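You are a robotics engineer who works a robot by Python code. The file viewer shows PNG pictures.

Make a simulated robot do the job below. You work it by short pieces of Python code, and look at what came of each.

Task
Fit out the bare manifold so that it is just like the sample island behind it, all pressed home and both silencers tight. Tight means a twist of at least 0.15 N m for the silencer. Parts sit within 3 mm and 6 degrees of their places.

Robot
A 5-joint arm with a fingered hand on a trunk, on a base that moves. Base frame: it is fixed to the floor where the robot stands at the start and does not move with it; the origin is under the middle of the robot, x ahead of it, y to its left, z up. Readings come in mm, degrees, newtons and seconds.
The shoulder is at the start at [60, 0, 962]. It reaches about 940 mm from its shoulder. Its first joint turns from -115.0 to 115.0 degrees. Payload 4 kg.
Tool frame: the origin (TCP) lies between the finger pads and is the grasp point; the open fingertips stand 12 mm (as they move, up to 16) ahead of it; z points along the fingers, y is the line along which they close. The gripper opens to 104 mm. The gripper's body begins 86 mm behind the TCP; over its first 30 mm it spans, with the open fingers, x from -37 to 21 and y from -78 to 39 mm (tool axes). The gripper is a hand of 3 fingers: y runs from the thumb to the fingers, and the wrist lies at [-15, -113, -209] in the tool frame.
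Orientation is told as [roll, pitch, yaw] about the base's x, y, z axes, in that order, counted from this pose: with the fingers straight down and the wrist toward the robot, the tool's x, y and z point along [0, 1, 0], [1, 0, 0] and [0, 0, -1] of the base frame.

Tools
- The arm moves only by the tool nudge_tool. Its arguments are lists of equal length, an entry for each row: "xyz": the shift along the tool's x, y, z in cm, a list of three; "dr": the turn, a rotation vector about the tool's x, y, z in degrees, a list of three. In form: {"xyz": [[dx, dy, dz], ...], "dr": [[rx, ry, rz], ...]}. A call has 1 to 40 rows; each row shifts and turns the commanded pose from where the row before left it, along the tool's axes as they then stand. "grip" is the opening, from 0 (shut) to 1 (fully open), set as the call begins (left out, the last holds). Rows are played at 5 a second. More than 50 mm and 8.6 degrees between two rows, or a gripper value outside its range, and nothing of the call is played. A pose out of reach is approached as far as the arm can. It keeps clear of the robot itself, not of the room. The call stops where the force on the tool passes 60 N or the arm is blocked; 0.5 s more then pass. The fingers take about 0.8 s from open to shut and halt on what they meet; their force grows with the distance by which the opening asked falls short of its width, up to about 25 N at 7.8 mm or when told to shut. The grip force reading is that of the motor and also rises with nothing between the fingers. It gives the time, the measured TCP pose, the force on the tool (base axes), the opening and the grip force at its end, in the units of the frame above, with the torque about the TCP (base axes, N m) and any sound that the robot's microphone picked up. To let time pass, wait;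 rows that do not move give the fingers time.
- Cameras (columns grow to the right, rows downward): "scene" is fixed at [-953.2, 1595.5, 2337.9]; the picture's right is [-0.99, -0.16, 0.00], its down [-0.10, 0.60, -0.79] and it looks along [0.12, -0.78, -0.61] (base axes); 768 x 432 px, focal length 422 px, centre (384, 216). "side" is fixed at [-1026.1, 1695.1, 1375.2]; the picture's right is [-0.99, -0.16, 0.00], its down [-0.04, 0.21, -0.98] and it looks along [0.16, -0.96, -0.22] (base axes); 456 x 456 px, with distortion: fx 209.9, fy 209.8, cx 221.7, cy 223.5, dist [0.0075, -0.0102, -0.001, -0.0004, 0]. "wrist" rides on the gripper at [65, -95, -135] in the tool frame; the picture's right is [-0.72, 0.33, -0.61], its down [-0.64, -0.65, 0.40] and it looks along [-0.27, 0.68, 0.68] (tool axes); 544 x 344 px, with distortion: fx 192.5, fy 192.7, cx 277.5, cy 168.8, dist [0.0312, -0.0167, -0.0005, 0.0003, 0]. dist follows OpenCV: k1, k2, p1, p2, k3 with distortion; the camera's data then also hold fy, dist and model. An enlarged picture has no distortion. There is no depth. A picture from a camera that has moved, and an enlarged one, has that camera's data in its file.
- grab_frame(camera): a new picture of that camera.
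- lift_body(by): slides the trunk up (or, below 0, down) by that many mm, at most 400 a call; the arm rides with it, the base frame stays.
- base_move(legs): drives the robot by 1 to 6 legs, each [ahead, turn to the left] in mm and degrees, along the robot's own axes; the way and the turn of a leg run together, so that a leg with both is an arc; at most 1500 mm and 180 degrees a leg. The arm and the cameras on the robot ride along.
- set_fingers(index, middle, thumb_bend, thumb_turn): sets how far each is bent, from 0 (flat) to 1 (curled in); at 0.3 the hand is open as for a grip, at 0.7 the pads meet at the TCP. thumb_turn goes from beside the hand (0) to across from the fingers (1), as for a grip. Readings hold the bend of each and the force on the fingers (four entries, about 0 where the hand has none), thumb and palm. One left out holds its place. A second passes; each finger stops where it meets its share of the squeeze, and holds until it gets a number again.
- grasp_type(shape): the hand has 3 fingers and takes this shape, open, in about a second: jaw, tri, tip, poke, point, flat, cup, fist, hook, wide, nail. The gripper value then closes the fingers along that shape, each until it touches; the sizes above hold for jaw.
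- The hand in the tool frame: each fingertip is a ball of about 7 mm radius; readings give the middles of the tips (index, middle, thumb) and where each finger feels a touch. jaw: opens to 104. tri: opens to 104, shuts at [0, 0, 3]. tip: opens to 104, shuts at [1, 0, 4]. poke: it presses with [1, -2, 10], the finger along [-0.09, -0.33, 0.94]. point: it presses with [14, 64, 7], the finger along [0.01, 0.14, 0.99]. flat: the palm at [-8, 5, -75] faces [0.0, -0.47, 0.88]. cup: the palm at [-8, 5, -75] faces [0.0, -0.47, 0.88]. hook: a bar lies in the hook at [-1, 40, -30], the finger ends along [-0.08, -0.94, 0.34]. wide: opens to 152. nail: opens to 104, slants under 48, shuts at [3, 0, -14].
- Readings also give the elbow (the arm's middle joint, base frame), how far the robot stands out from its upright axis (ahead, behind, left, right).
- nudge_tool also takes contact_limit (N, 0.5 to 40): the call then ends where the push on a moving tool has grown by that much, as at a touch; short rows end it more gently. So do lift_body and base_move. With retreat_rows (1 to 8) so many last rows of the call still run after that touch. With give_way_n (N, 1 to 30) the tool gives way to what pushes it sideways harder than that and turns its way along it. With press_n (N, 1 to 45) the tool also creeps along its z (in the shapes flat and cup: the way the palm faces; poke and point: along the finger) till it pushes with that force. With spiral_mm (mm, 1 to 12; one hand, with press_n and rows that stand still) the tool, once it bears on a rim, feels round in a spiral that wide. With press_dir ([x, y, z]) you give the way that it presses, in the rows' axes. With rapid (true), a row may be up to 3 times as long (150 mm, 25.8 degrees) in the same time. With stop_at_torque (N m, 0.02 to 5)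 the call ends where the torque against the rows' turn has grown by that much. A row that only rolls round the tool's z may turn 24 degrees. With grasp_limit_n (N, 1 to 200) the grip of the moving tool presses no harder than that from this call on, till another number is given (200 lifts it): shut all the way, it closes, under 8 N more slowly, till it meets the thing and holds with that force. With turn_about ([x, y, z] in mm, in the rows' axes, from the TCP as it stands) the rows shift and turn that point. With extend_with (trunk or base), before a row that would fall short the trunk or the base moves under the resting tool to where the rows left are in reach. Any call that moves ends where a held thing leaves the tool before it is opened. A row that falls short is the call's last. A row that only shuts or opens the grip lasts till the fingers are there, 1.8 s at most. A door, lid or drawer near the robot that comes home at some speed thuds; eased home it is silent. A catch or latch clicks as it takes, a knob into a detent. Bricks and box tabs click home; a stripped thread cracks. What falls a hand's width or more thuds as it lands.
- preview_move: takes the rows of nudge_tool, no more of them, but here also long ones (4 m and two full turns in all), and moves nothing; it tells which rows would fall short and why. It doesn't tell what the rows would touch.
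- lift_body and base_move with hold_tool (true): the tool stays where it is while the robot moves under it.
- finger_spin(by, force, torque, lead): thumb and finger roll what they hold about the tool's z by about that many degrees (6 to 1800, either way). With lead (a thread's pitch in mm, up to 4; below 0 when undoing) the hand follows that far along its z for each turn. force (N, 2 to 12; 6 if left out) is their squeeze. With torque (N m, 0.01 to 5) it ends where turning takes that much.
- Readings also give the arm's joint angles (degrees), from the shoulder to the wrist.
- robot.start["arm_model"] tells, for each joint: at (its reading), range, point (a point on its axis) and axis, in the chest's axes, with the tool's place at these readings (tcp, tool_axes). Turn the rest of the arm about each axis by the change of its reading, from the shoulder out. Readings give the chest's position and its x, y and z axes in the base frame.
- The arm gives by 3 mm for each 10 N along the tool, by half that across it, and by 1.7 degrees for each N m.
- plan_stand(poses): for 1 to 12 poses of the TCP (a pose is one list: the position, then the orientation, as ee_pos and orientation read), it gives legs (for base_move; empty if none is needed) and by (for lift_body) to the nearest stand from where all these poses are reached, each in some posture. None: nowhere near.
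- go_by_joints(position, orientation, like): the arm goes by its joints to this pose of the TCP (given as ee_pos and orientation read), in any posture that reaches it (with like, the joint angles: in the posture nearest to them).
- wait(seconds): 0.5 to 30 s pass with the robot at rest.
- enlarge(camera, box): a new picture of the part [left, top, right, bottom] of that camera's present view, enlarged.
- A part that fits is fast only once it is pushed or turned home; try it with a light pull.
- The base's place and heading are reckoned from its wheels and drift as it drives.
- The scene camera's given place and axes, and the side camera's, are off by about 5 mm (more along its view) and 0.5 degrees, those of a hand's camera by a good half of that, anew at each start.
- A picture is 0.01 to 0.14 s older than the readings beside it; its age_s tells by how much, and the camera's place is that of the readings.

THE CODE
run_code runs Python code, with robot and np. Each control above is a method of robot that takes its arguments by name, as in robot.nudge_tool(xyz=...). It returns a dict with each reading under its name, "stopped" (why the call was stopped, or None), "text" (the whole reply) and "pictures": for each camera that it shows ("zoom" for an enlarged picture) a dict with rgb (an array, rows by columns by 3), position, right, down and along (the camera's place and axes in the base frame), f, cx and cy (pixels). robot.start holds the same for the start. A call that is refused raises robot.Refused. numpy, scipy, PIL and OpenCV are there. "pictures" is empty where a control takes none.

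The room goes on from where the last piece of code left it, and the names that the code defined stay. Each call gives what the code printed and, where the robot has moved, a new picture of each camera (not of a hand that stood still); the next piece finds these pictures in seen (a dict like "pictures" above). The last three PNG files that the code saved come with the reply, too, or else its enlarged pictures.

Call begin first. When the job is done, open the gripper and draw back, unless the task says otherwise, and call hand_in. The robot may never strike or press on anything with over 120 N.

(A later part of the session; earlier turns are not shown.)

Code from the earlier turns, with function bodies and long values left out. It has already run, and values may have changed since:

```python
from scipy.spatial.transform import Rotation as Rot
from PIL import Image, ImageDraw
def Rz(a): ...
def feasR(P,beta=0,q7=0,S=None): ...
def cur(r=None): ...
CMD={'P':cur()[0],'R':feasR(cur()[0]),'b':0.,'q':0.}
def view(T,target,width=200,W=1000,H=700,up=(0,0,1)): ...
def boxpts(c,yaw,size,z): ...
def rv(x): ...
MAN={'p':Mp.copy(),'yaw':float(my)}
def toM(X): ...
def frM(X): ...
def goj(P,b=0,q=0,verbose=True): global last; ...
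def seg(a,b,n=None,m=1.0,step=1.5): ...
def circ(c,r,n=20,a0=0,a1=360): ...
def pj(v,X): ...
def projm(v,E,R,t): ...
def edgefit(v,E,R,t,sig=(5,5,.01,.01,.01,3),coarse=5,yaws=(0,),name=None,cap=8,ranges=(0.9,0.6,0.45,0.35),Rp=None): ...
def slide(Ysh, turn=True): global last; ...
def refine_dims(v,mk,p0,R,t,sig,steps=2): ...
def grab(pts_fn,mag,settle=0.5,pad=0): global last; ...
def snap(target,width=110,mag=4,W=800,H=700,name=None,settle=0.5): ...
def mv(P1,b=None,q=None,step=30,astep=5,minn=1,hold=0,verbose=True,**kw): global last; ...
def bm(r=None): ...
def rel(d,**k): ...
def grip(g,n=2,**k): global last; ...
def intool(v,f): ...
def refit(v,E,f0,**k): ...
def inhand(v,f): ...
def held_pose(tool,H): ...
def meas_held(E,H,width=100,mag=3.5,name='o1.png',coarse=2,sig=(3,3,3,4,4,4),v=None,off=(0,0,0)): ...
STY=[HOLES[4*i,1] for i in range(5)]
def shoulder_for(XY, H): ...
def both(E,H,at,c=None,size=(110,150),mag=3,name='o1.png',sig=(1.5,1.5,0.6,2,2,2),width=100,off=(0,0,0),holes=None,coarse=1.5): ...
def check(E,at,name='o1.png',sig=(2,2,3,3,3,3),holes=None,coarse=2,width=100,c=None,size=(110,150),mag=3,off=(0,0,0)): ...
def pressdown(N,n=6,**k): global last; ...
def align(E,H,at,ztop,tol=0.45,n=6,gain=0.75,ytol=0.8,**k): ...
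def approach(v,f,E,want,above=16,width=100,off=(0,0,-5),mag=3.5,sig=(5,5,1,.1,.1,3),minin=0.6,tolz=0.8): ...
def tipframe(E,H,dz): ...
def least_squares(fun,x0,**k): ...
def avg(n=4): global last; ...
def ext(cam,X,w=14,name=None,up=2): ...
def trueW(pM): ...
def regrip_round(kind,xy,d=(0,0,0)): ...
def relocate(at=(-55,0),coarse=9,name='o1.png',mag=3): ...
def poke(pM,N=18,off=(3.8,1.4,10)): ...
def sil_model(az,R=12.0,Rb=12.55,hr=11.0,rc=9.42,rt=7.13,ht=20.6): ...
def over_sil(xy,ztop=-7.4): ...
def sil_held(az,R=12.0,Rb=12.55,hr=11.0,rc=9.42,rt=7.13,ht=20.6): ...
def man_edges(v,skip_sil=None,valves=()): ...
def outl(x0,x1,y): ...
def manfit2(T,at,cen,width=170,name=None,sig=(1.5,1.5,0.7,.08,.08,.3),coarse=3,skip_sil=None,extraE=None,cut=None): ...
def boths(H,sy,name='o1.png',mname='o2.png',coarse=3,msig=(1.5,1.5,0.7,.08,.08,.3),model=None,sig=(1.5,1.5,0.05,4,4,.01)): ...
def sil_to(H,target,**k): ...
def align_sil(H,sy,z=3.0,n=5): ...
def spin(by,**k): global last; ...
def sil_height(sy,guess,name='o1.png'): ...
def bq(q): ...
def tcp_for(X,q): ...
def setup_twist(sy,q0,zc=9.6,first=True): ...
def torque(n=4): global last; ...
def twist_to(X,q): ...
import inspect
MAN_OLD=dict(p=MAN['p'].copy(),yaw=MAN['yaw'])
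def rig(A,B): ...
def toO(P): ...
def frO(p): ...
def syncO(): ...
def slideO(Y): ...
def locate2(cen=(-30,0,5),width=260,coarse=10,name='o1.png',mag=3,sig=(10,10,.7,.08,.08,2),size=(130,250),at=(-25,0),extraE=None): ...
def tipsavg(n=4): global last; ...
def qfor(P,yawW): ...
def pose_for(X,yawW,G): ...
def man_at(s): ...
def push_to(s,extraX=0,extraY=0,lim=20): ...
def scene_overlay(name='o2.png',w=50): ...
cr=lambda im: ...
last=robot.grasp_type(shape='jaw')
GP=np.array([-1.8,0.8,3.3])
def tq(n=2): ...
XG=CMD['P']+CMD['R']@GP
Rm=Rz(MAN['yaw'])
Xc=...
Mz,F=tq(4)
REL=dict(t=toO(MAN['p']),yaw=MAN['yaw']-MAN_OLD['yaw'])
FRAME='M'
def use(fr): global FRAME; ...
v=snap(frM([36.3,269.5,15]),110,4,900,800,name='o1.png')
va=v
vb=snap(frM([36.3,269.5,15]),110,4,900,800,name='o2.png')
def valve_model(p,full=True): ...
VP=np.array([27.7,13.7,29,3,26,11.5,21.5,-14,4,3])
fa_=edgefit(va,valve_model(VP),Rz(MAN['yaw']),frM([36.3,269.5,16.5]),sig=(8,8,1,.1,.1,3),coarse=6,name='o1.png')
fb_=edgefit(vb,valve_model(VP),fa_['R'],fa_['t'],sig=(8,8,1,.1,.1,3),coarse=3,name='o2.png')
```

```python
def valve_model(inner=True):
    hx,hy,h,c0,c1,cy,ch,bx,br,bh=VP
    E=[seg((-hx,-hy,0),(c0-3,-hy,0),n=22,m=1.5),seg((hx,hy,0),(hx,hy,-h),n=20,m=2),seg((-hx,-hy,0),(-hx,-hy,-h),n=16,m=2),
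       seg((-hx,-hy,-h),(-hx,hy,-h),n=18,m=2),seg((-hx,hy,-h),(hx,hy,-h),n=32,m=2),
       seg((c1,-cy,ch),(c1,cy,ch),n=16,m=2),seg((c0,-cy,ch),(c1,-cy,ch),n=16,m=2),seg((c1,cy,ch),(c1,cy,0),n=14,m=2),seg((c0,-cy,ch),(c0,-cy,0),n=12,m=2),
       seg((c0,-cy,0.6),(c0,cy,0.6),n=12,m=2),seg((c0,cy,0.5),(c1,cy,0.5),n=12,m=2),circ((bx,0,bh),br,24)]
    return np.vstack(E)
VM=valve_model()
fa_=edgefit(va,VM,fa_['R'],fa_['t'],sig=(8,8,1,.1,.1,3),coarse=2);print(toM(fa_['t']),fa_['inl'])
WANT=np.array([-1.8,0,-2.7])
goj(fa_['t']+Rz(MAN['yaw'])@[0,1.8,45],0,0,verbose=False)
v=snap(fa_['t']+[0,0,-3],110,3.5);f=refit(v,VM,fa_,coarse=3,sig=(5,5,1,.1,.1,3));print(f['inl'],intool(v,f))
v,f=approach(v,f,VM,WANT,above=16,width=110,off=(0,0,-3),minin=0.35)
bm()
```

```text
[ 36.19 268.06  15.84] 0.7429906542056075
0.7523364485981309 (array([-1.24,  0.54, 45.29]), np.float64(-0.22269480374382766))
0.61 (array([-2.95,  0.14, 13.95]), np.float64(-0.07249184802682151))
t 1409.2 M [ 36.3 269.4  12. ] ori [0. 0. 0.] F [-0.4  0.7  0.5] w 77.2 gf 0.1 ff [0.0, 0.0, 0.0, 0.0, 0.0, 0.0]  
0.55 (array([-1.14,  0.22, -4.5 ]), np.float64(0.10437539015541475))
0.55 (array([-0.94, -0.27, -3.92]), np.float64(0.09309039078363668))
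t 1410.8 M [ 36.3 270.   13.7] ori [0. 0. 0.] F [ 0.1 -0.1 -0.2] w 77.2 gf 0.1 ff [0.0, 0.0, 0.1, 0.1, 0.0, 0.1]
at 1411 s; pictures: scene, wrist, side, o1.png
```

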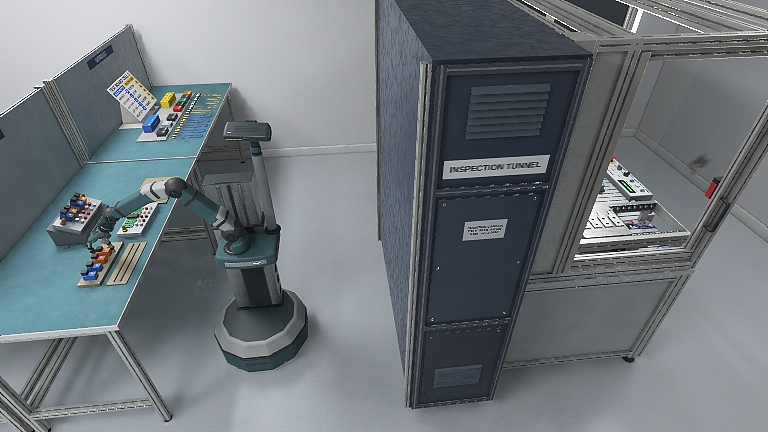

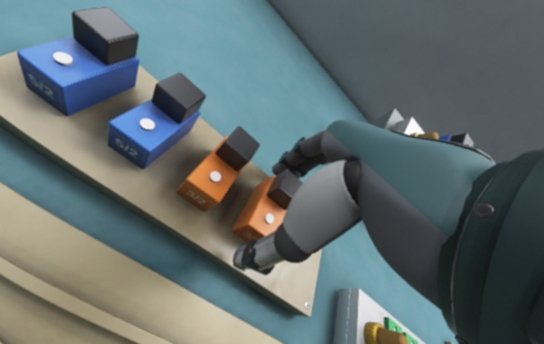

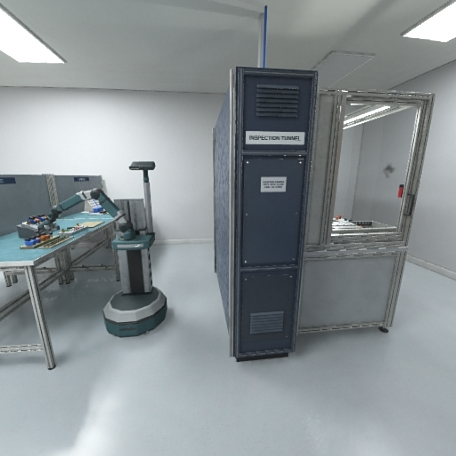

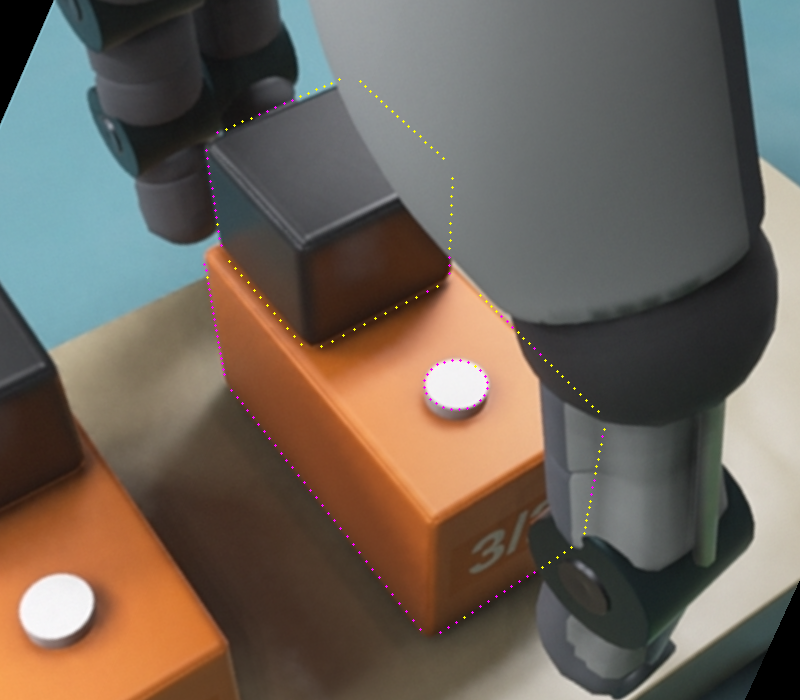

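```python
grip(0.0,n=6,grasp_limit_n=14)
H=inhand(v,f)
VMh=VM[~((VM[:,1]<-9)|((VM[:,0]<-20)&(VM[:,1]<3)))]
v,f,H=meas_held(VMh,H,width=110,off=(0,0,-3),sig=(2,2,.05,.3,.3,2),name='o2.png')
r=rel([0,0,20],step=4,contact_limit=8)
avg(2)
r=rel([0,0,45],step=10)
v,f,H=meas_held(VMh,H,width=110,off=(0,0,-3),sig=(2,2,.05,2,2,2))
z=ext('side',trueW([36,270,60]),w=20,name='o3.png',up=1)
```

```text
t 1413.1 M [ 36.4 270.   13.4] ori [-0.1  0.   0. ] F [-0.1 -0.   0. ] w 49.7 gf 13.5 ff [8.0, 5.3, 0.1, 0.0, 13.4, 0.0]  {'touch': [[5.9, 27.0, 5.0], [-10.8, 27.4, 3.7], [0.3, -29.2, 2.5]]}
held t [-0.82  0.1  -3.92] ang [-0.37  0.34  0.05] inl 0.70 rms 0.11 sd [0.1  0.07 0.05 0.16 0.25 0.17]
t 1415.1 M [ 35.5 270.1  33.8] ori [0. 0. 0.] F [ 0.6 -0.2 -0.6] w 49.7 gf 13.5 ff [8.2, 5.2, 0.0, 0.0, 13.6, 0.1]  {'touch': [[6.5, 26.6, 4.2], [-11.2, 26.9, 4.1], [-0.2, -29.1, 3.4]]}
F [-0.11 -0.   -1.22] M [-0.019, -0.009, -0.005] ff [ 8.15  5.2   0.1   0.05 13.35  0.1 ] touch [[6.3, 27.2, 4.0], [-11.3, 27.0, 3.5], [0.2, -29.0, 2.6]] pos [ 35.62 270.08  33.74]
t 1417.5 M [ 34.7 270.3  79.6] ori [0. 0. 0.] F [-0.4  0.3 -0.4] w 49.7 gf 14.0 ff [8.1, 5.1, 0.0, 0.0, 13.2, 0.0]  {'touch': [[5.3, 27.4, 3.8], [-10.8, 27.7, 4.2], [0.7, -29.2, 3.7]]}
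held t [-0.75  0.03 -3.92] ang [ 0.79  0.87 -0.4 ] inl 0.79 rms 0.12 sd [0.09 0.06 0.05 0.17 0.32 0.16]
at 1418 s; pictures: scene, wrist, side, o2.png, o1.png, o3.png
```

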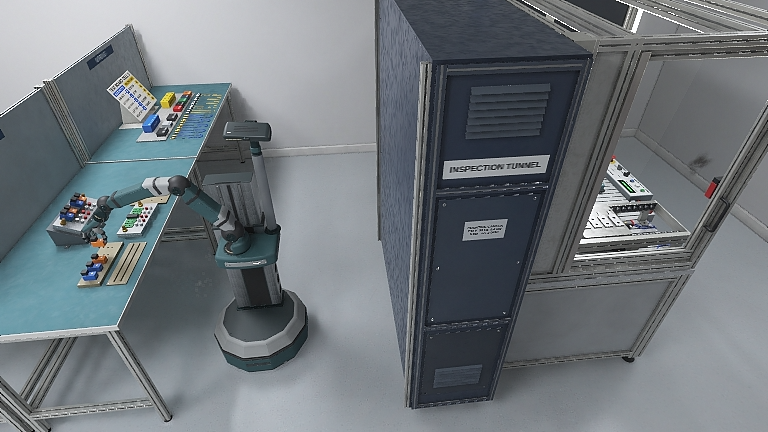

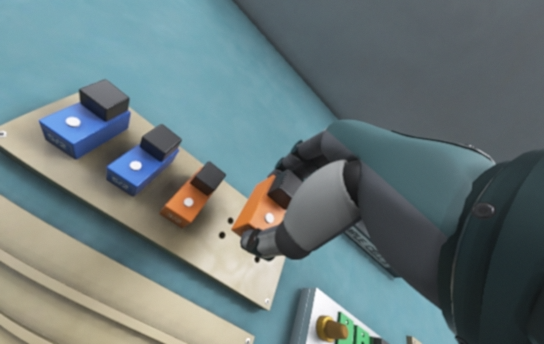

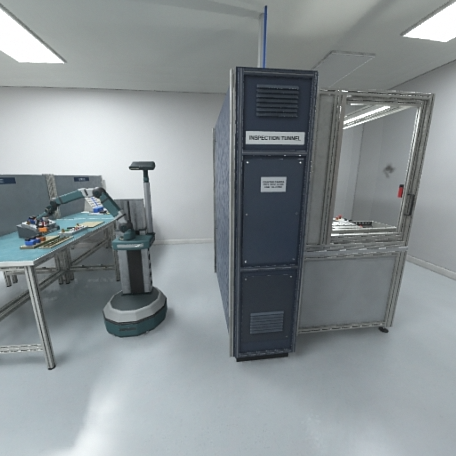

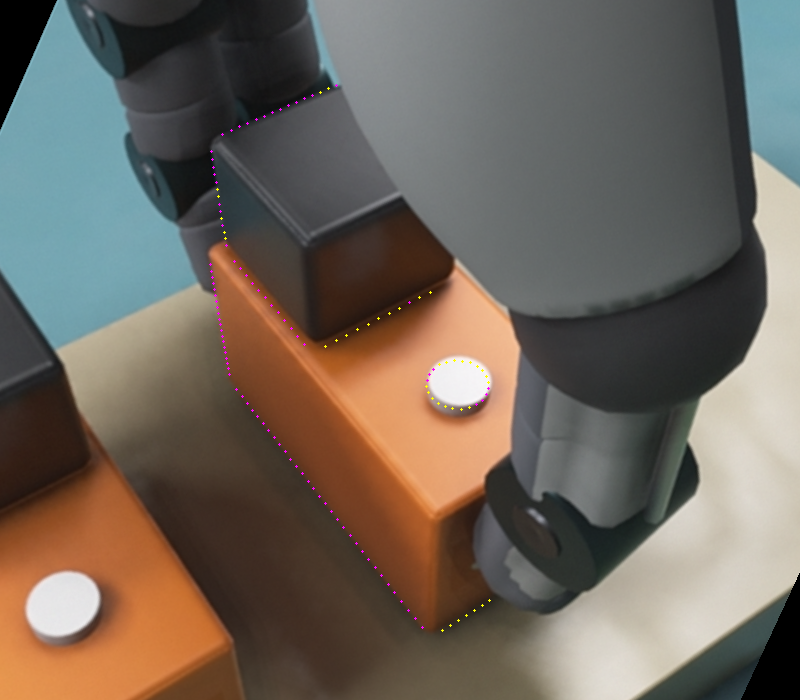

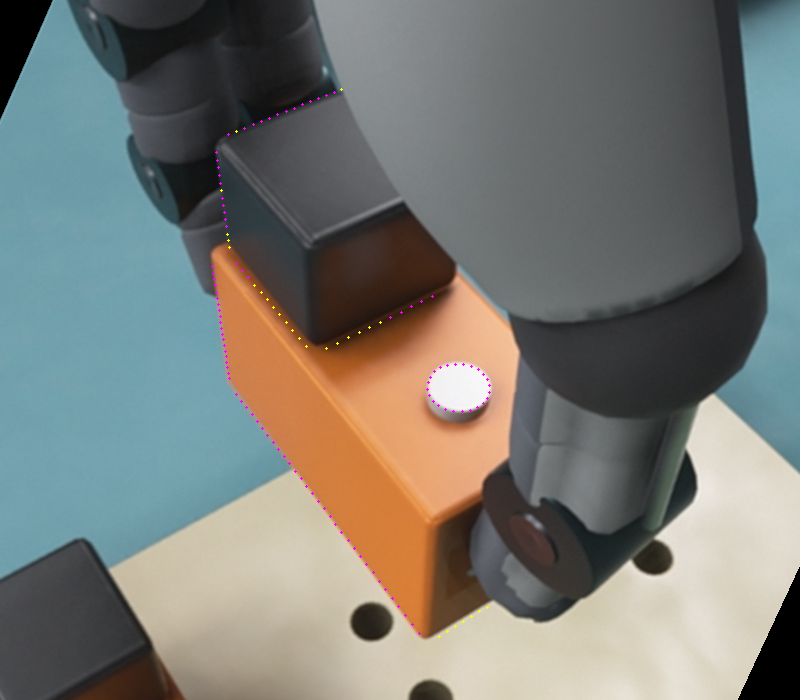

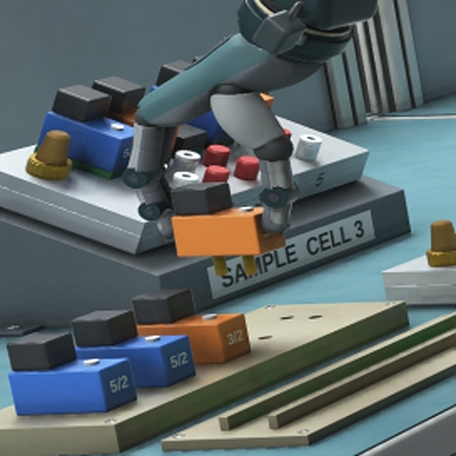

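```python
DZ=43.3
VMt,Ht=tipframe(VMh,H,DZ);print(Ht['t'])
def carry_valve(st):
    global last
    P=toM(CMD['P']);mv(frM([0,P[1],115]),0,0,step=15,verbose=False)
    use('M');Y=STY[st-1]
    ys=shoulder_for((0,Y),Ht)+2;slide(ys,turn=False)
    mv(frM([0,Y+1,110]),0,0,step=15)
    return locate2(cen=(-30,float(np.clip(Y,-30,30)),5),coarse=10,name='o2.png',at=(-20,Y))
def bothv(H,at,name='o1.png',sig=(1,1,0.05,1,1,1),mname=None,skip=()):
    cen=(-45,at[1]+10,8);tp=held_pose(cur(),H)[1]
    T,tool=grab(lambda cam:boxpts(frM(cen),MAN['yaw'],(105,150),MAN['p'][2]+8)+boxpts(tp,MAN['yaw'],(62,36),tp[2]+14)+boxpts(tp,MAN['yaw'],(62,30),tp[2]+65),3)
    m=manfit2(T,at,cen,width=190,name=mname)
    R,t=held_pose(tool,H);v=view(T,t+[0,0,35],115,800,760);v.update(T=T,tool=tool,r=last,cmd=dict(CMD))
    f=edgefit(v,VMt,R,t,coarse=1.5,sig=sig,name=name)
    pm=m['R'].T@(f['t']-m['t']);ang=Rot.from_matrix(m['R'].T@f['R']).as_euler('xyz',degrees=True)
    H2=inhand(v,f)
    print('tips in M: err',pm-[at[0],at[1],0],'ang',ang,'| inl %.2f'%f['inl'],'H',H2['t'],'| man n',m['n'],'rms %.2f'%m['rms'],'x',m['x'][[0,1,2,5]],'tiles',len(T))
    return dict(v=v,f=f,m=m,pm=pm,ang=ang,H=H2,err=pm-[at[0],at[1],0])
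m=carry_valve(5)
at=(0,STY[4])
def tips_to(H,pM,**k):
    R=feasR(frM(pM)+[0,0,40],CMD['b'],CMD['q']);return mv(frM(pM)-R@H['t'],**k)
tips_to(Ht,[0,at[1],26],step=10)
b=bothv(Ht,at,mname='o3.png')
```

```text
[-0.13 -0.62 39.37]
slide -> (array([-593.35, -146.56]), array([-595.75,  -86.61]), np.float64(92.3003510599489)) None
t 1423.0 M [ -0.2 -75.1 108.8] ori [-0.2  0.  -0. ] F [-0.2 -0.9 -1.4] w 49.9 gf 13.8 ff [8.1, 5.3, 0.0, 0.0, 13.4, 0.1]  {'touch': [[5.5, 26.7, 4.2], [-11.0, 26.9, 3.9], [-0.2, -28.6, 2.9]]}
loc [-0.48  1.6   0.09 -0.05 -0.02  0.42] 390 0.11
t 1424.9 M [  0.1 -75.2  64.9] ori [-0.1  0.  -0.4] F [ 0.1 -1.1 -0.2] w 49.9 gf 14.2 ff [8.1, 5.4, 0.0, 0.0, 13.3, 0.0]  {'touch': [[6.4, 27.1, 4.2], [-11.5, 26.5, 3.7], [0.3, -28.9, 3.0]]}
tips in M: err [ 0.15 -2.58 25.56] ang [ 0.24  0.25 -1.14] | inl 0.59 H [-0.46 -0.04 39.38] | man n 197 rms 0.09 x [ 0.51  0.34 -0.34  0.  ] tiles 4
at 1425 s; pictures: scene, wrist, side, o2.png, o3.png, o1.png
```

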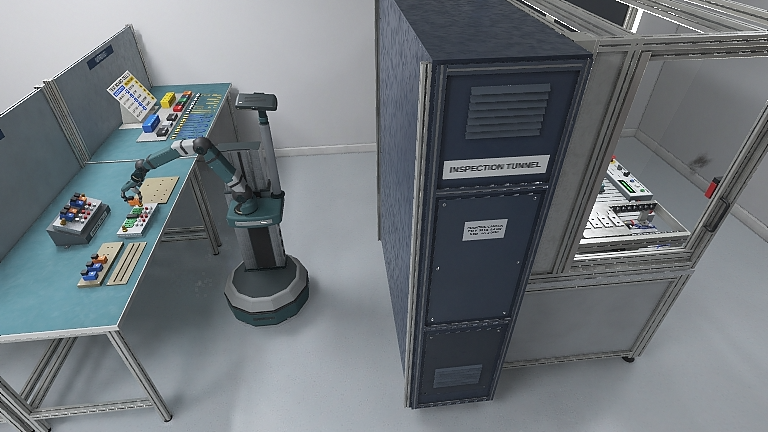

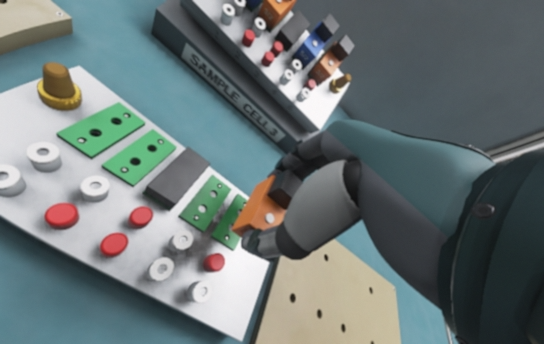

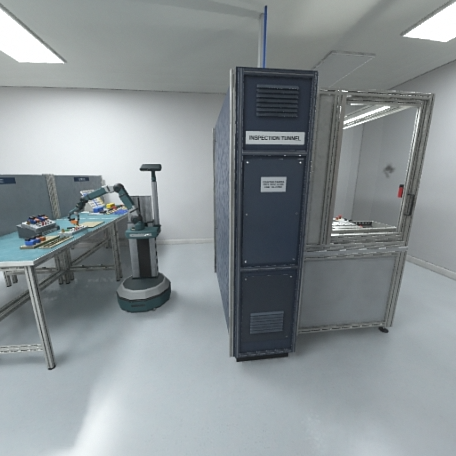

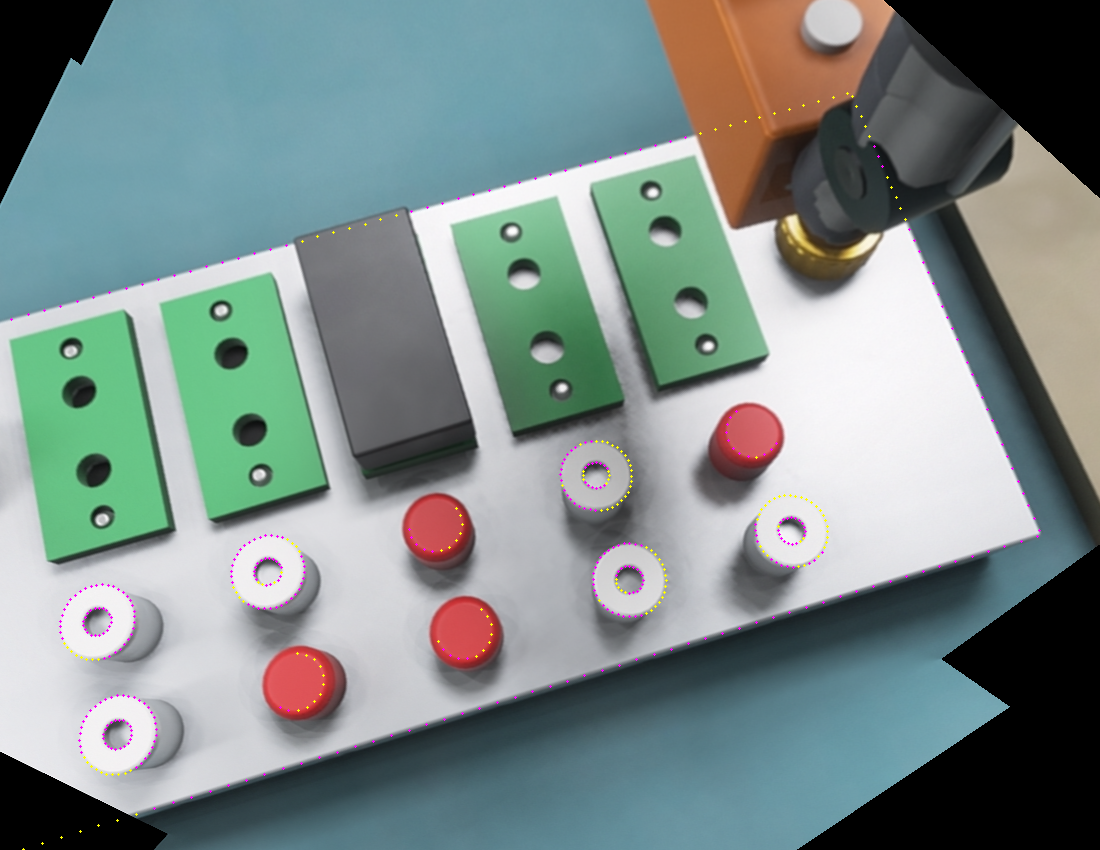

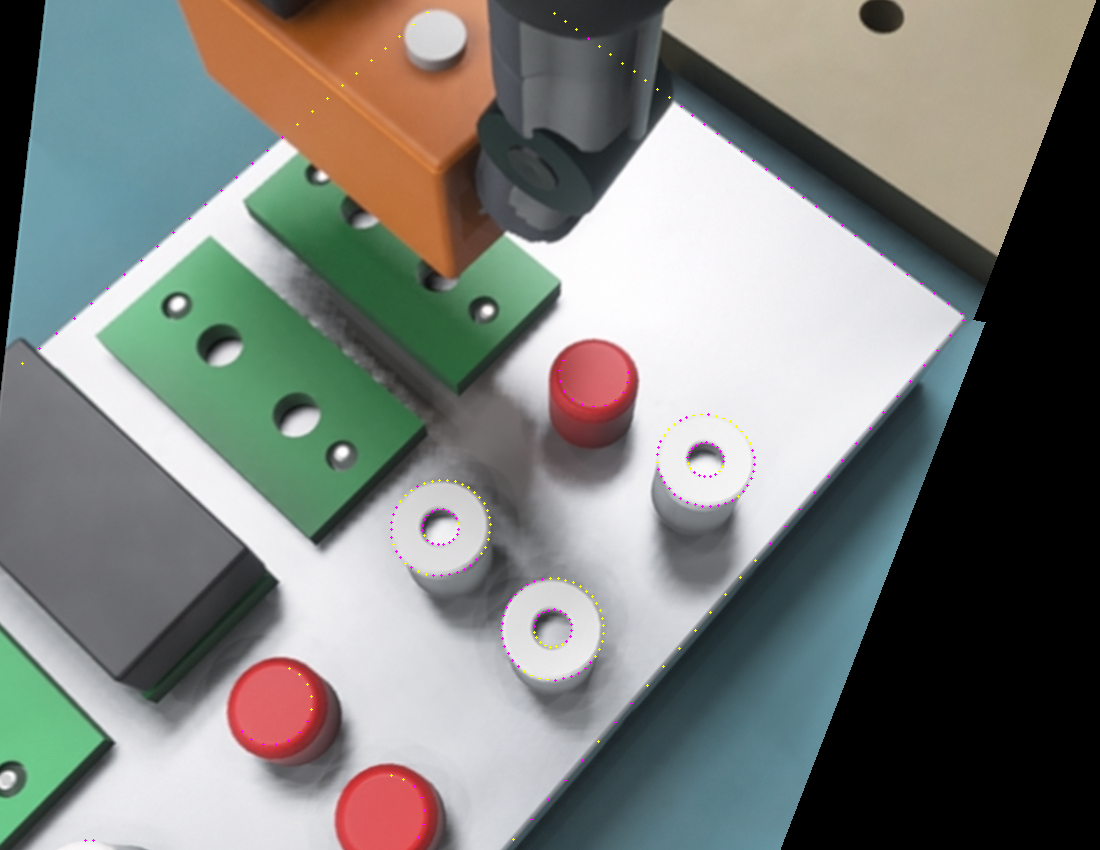

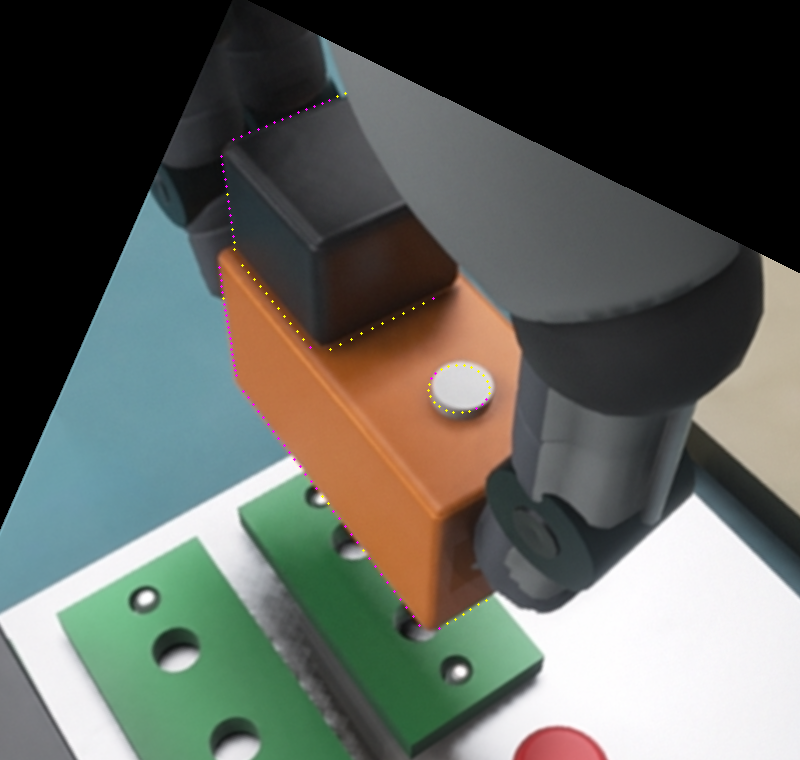

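```python
def vmodel(p):
    h,c0,c1,cy,ch,bx,bh,zj,br=p;hx,hy=27.7,13.7
    E=[seg((-hx,-hy,0),(0,-hy,0),n=22,m=1.5),seg((hx,hy,0),(hx,hy,-h),n=20,m=2),seg((-hx,-hy,0),(-hx,-hy,-h),n=16,m=2),
       seg((-hx,-hy,-h),(-hx,hy,-h),n=18,m=2),seg((-hx,hy,-h),(hx,hy,-h),n=32,m=2),
       seg((c1,-cy,ch),(c1,cy,ch),n=16,m=2),seg((c0,-cy,ch),(c1,-cy,ch),n=16,m=2),seg((c1,cy,ch),(c1,cy,0),n=14,m=2),seg((c0,-cy,ch),(c0,-cy,0),n=12,m=2),
       seg((c0,-cy,zj),(c0,cy,zj),n=12,m=2),seg((c0,cy,zj),(c1,cy,zj),n=12,m=2),circ((bx,0,bh),br,18,-135,57),circ((bx,0,0),br,10,75,207)]
    return np.vstack(E)
p=np.array([29,3,26,11.5,21.5,-14,3.2,1.0,4.0])
E0=vmodel(p);mh=~((E0[:,1]<-9)|((E0[:,0]<-20)&(E0[:,1]<3)));ma=np.ones(len(E0),bool)
vw=[(va,ma,fa_['R'],fa_['t'],(2,2,.7,.05,.05,1)),(v,mh,*held_pose(v['tool'],H),(2,2,.7,1,1,1)),(b['v'],mh,*held_pose(b['v']['tool'],H),(2,2,.7,1,1,1))]
fs=[dict(R=w[2],t=w[3]) for w in vw]
for it in range(4):
    obs=[]
    for i,w in enumerate(vw):
        E=vmodel(p)[w[1]];ff=edgefit(w[0],E,w[2],w[3],sig=w[4],coarse=0,name='o%d.png'%(i+1));fs[i]=ff
        U,N=projm(w[0],E,ff['R'],ff['t']);ppm=w[0]['f']/np.linalg.norm(ff['t']-w[0]['position']);obs.append((U-N*(ff['e']*ppm)[:,None],N,np.abs(ff['e'])<0.5,ppm))
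    def g(x):
        out=[]
        for i,w in enumerate(vw):
            d=x[len(p)+6*i:len(p)+6*i+6];Q,N,ok,ppm=obs[i];E=vmodel(x[:len(p)])[w[1]]
            e=((pj(w[0],E[:,:3]@(rv(d[3:])@fs[i]['R']).T+fs[i]['t']+d[:3])-Q)*N).sum(1)[ok]/ppm
            out+=[e,0.2*(fs[i]['x'][[2]]+d[2])/w[4][2],0.2*d[3:]/np.array(w[4][3:])]
        return np.concatenate(out+[0.05*(x[:len(p)]-p)])
    s=least_squares(g,np.r_[p,np.zeros(18)],loss='soft_l1',f_scale=0.1);p=s.x[:len(p)]
    print(p.round(2),[(round(f_['inl'],2),round(f_['rms'],3)) for f_ in fs],[f_['x'].round(2) for f_ in fs])
```

```text
[ 29.12   2.95  26.52  11.52  20.75 -14.1    3.35   1.36   4.  ] [(np.float64(0.8), np.float64(0.109)), (np.float64(0.83), np.float64(0.103)), (np.float64(0.73), np.float64(0.111))] [array([ 0.02,  0.01, -0.02, -0.02,  0.01, -0.08]), array([ 0.59, -0.55, -0.53,  0.95, -0.57, -0.24]), array([ 0.7 , -0.27, -0.46, -0.16, -0.04, -0.25])]
[ 29.32   2.84  26.63  11.53  20.57 -14.12   3.32   1.5    4.  ] [(np.float64(0.84), np.float64(0.077)), (np.float64(0.89), np.float64(0.071)), (np.float64(0.86), np.float64(0.1))] [array([-0.  , -0.04, -0.  ,  0.  ,  0.  , -0.14]), array([ 0.38, -0.27, -0.17,  0.4 , -0.86, -0.22]), array([ 0.27, -0.44,  0.09,  0.45, -0.71,  0.  ])]
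[ 29.3    2.84  26.63  11.53  20.59 -14.12   3.36   1.51   3.99] [(np.float64(0.85), np.float64(0.09)), (np.float64(0.89), np.float64(0.054)), (np.float64(0.89), np.float64(0.087))] [array([ 0.1 , -0.12, -0.08,  0.01,  0.01, -0.08]), array([ 0.44, -0.3 , -0.2 ,  0.3 , -0.97, -0.18]), array([ 0.35, -0.46,  0.05,  0.25, -0.84,  0.1 ])]
[ 29.31   2.84  26.63  11.53  20.59 -14.12   3.36   1.5    4.  ] [(np.float64(0.85), np.float64(0.088)), (np.float64(0.89), np.float64(0.055)), (np.float64(0.89), np.float64(0.085))] [array([ 0.09, -0.11, -0.08,  0.01,  0.01, -0.08]), array([ 0.44, -0.29, -0.21,  0.29, -0.98, -0.18]), array([ 0.32, -0.43,  0.07,  0.24, -0.85,  0.07])]
at 1425 s; pictures: o1.png, o2.png, o3.png
```

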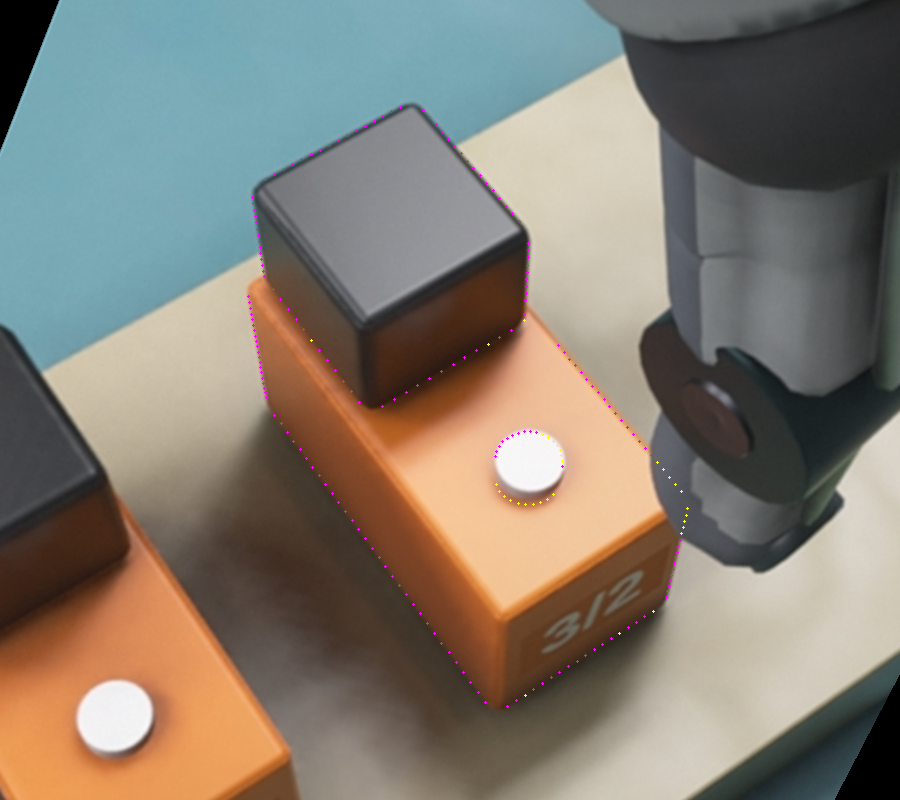

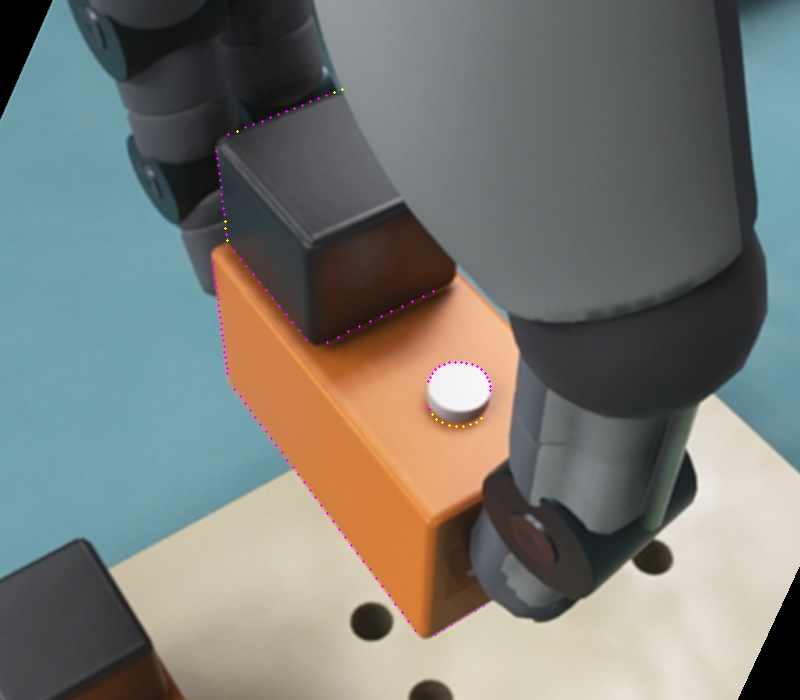

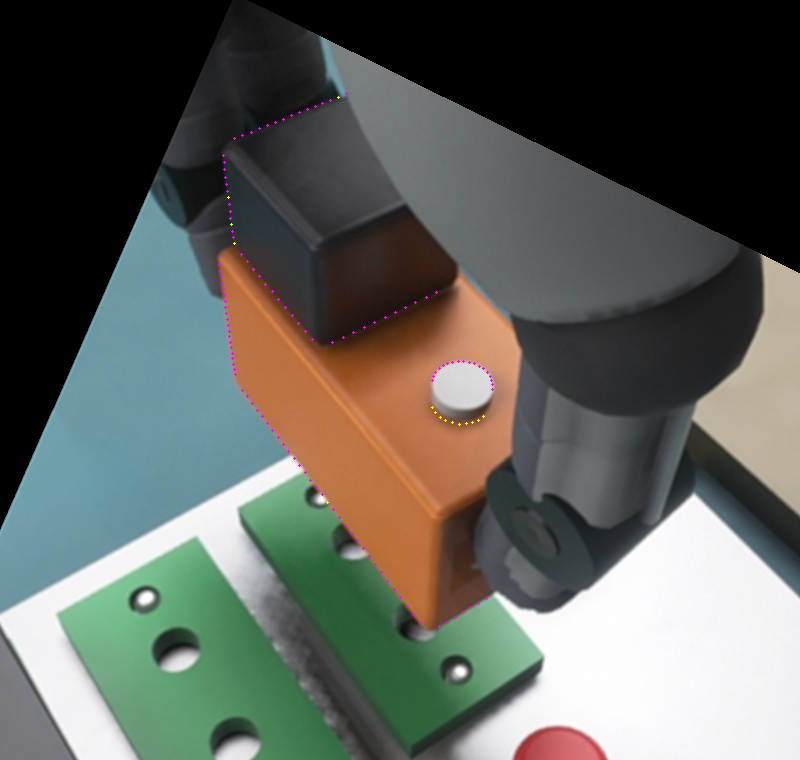

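```python
VM=vmodel(p);VM[-10:,2]=1.1;VMh=VM[mh];DZ=43.6
H=inhand(b['v'],fs[2]);VMt,Ht=tipframe(VMh,H,DZ);print(Ht['t'])
def alignv(H,at,ztip,tol=0.4,n=6,gain=0.75,ytol=0.8):
    for i in range(n):
        b=bothv(H,at);e=b['err']-[0,0,ztip]
        assert b['f']['inl']>0.5 and b['m']['n']>110
        if np.hypot(e[0],e[1])<tol and abs(e[2])<1.5 and abs(b['ang'][2])<ytol: break
        if i<n-1:
            q=CMD['q']
            if abs(b['ang'][2])>=ytol*0.75: q=float(np.clip(q+b['ang'][2]/0.8*0.7,-3,3))
            d=-e*(gain if np.abs(e).max()<2.5 else 0.95)
            if np.linalg.norm(d)<0.8: d[2]+=0.7*(1 if e[2]<0 else -1)
            rel(d,q=q,verbose=False,hold=1,step=6)
    return b
b=alignv(Ht,at,9.0);bm()
```

```text
[-0.36  0.34 39.61]
tips in M: err [ 0.64 -2.49 25.39] ang [ 0.95 -0.11 -0.89] | inl 0.94 H [-0.36  0.42 39.6 ] | man n 203 rms 0.09 x [ 0.49  0.35 -0.4   0.01] tiles 4
tips in M: err [ 0.27  0.36 10.1 ] ang [ 0.9   0.06 -0.29] | inl 0.94 H [-0.16  0.23 39.6 ] | man n 223 rms 0.09 x [ 0.11 -0.19 -0.76 -0.08] tiles 4
tips in M: err [0.   0.46 9.32] ang [ 0.86 -0.01 -0.3 ] | inl 0.94 H [-0.19  0.33 39.6 ] | man n 221 rms 0.09 x [-0.05 -0.05 -0.51 -0.1 ] tiles 4
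tips in M: err [-0.03 -0.47  8.86] ang [ 0.89  0.04 -0.32] | inl 0.92 H [-0.16  0.25 39.6 ] | man n 226 rms 0.10 x [-0.16  0.56 -0.06 -0.02] tiles 4
tips in M: err [-0.01 -0.46  8.92] ang [ 0.85  0.01 -0.3 ] | inl 0.95 H [-0.18  0.27 39.6 ] | man n 224 rms 0.10 x [-0.16  0.53 -0.11 -0.03] tiles 4
tips in M: err [-0.23 -1.07 10.41] ang [-0.43  0.33 -0.31] | inl 0.91 H [-0.85 -0.09 39.61] | man n 223 rms 0.10 x [-0.15  0.78  0.11 -0.08] tiles 4
t 1431.8 M [ -0.7 -72.6  50.1] ori [-0.5  0.   0.1] F [ 0.2 -0.4 -1. ] w 49.4 gf 14.7 ff [8.0, 5.7, 0.0, 0.0, 13.8, 0.0]  {'touch': [[4.8, 27.4, 5.0], [-10.3, 27.1, 4.2], [0.2, -29.0, 2.9]]}
at 1432 s; pictures: scene, wrist, side, o1.png
```

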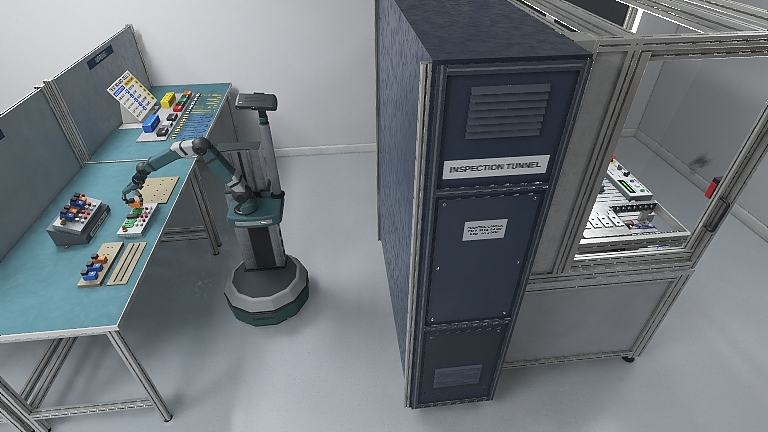

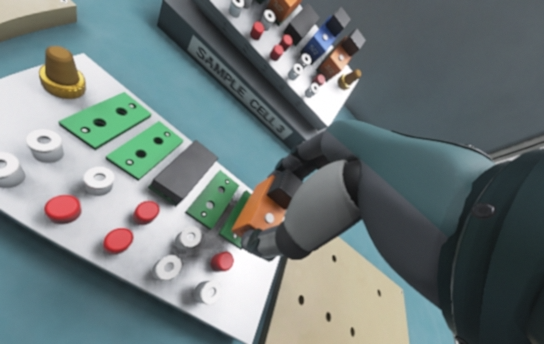

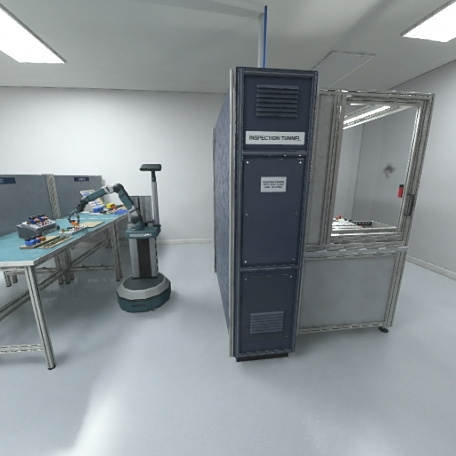

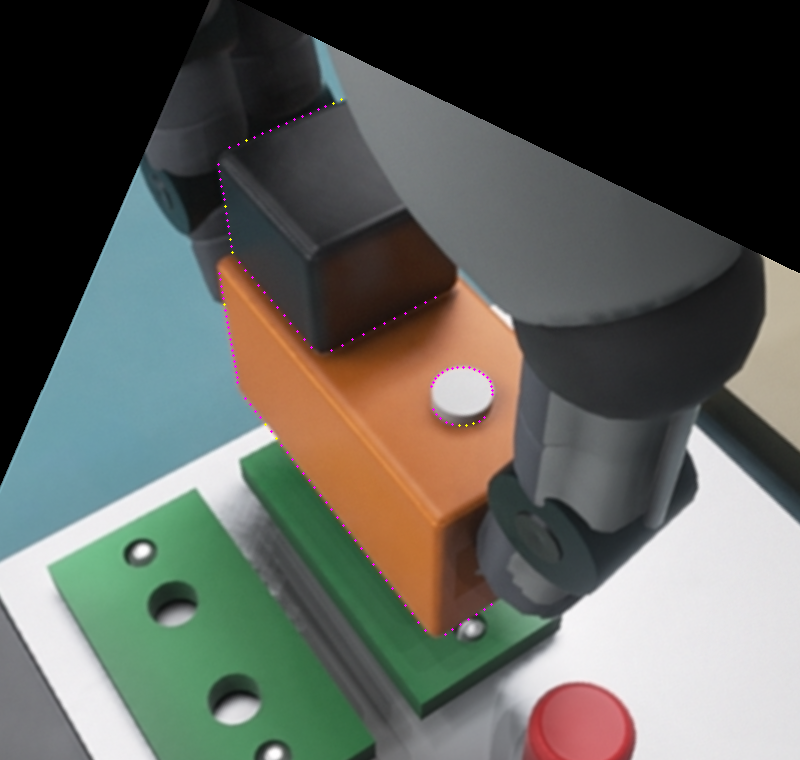

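```python
b=alignv(b['H'],at,8.5,tol=0.5,n=5)
e=b['err'];print(e)
if np.hypot(e[0],e[1])<0.75:
    r=rel([-e[0]*0.5,-e[1]*0.5,-(e[2]+9)],step=1.5,contact_limit=4,hold=1)
    b=bothv(b['H'],at)
```

```text
tips in M: err [-0.26 -1.07 10.4 ] ang [-0.48  0.4  -0.33] | inl 0.93 H [-0.87 -0.13 39.6 ] | man n 223 rms 0.10 x [-0.14  0.81  0.13 -0.09] tiles 4
tips in M: err [-0.87 -0.08  8.62] ang [-0.56  0.37  0.04] | inl 0.90 H [-0.85 -0.14 39.61] | man n 228 rms 0.10 x [ 0.19 -0.2  -0.27  0.05] tiles 4
tips in M: err [-0.75 -0.09  8.14] ang [-0.52  0.37  0.03] | inl 0.91 H [-0.85 -0.13 39.61] | man n 229 rms 0.10 x [-0.36  0.54  0.01  0.05] tiles 4
tips in M: err [ 0.41 -0.25  8.69] ang [-0.62  0.24  0.01] | inl 0.95 H [-0.89 -0.07 39.61] | man n 226 rms 0.10 x [-0.13  0.91  0.17  0.11] tiles 4
[ 0.41 -0.25  8.69]
t 1438.0 M [  0.7 -72.8  38.3] ori [-0.5 -0.1  0.7] F [-0.2  0.4 -1. ] w 49.6 gf 14.0 ff [8.2, 4.8, 0.0, 0.1, 13.4, 0.0] STOP stopped in row 10: the force on the tool changed by as much as was asked; the commanded pose now lies on the row's line, as far al {'touch': [[4.2, 26.7, 4.1], [-10.7, 26.9, 4.0], [0.1, -29.0, 3.0]], 'stopped in row 10': "the force on the tool changed by as much as was asked; the commanded pose now lies on the row's line, as far along as the tool got"}
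tips in M: err [ 0.4  -0.48 -1.99] ang [-0.18  0.66 -0.33] | inl 0.91 H [-0.91 -0.37 39.61] | man n 228 rms 0.09 x [ 0.69 -0.36  0.48  0.04] tiles 4
at 1439 s; pictures: scene, wrist, side, o1.png
```

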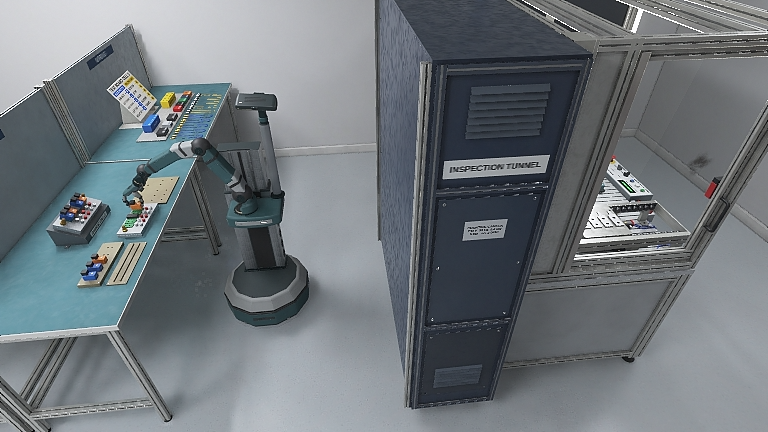

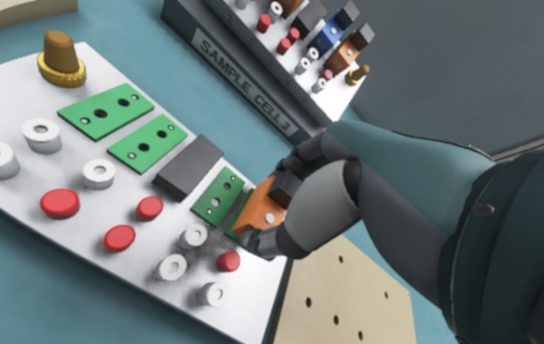

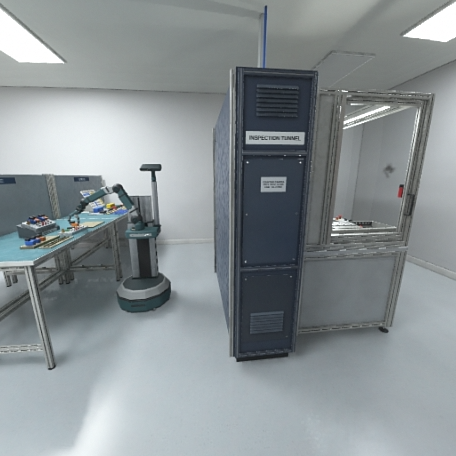

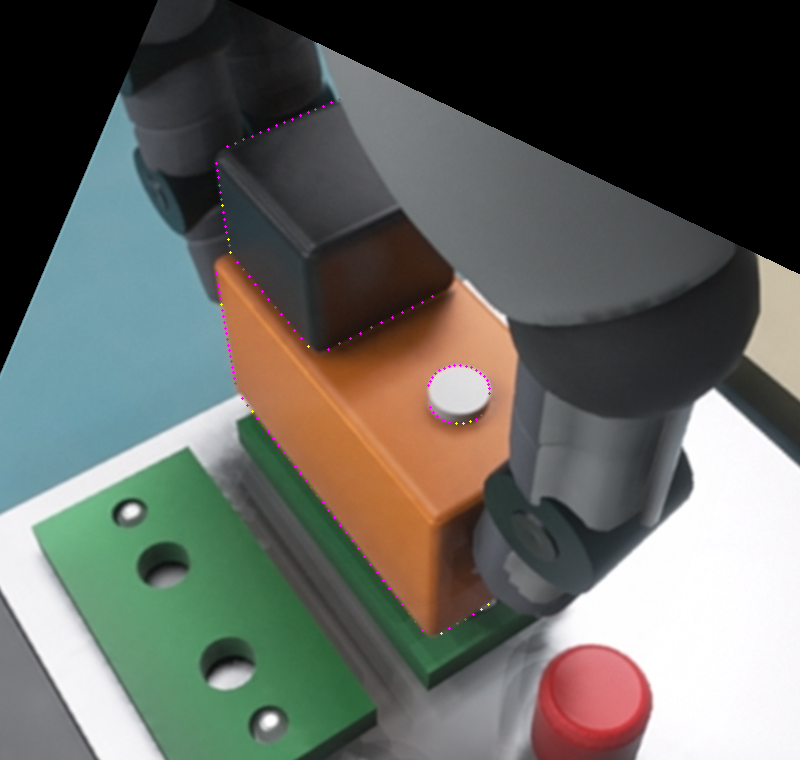

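```python
r=pressdown(6,n=8)
b=bothv(b['H'],at)
```

```text
t 1440.3 M [  1.8 -72.8  34.4] ori [-0.5  0.   0.5] F [-0.6  0.1  3.8] w 49.3 gf 14.7 ff [8.3, 5.0, 0.1, 0.0, 13.8, 0.0]  {'touch': [[4.9, 26.7, 4.3], [-10.7, 27.3, 4.1], [0.6, -28.9, 3.1]]}
tips in M: err [ 1.   -0.62 -4.1 ] ang [ 0.67  0.85 -0.12] | inl 0.92 H [-0.64 -0.23 39.59] | man n 220 rms 0.09 x [ 0.23  0.42 -0.46  0.01] tiles 4
at 1441 s; pictures: scene, wrist, side, o1.png
```

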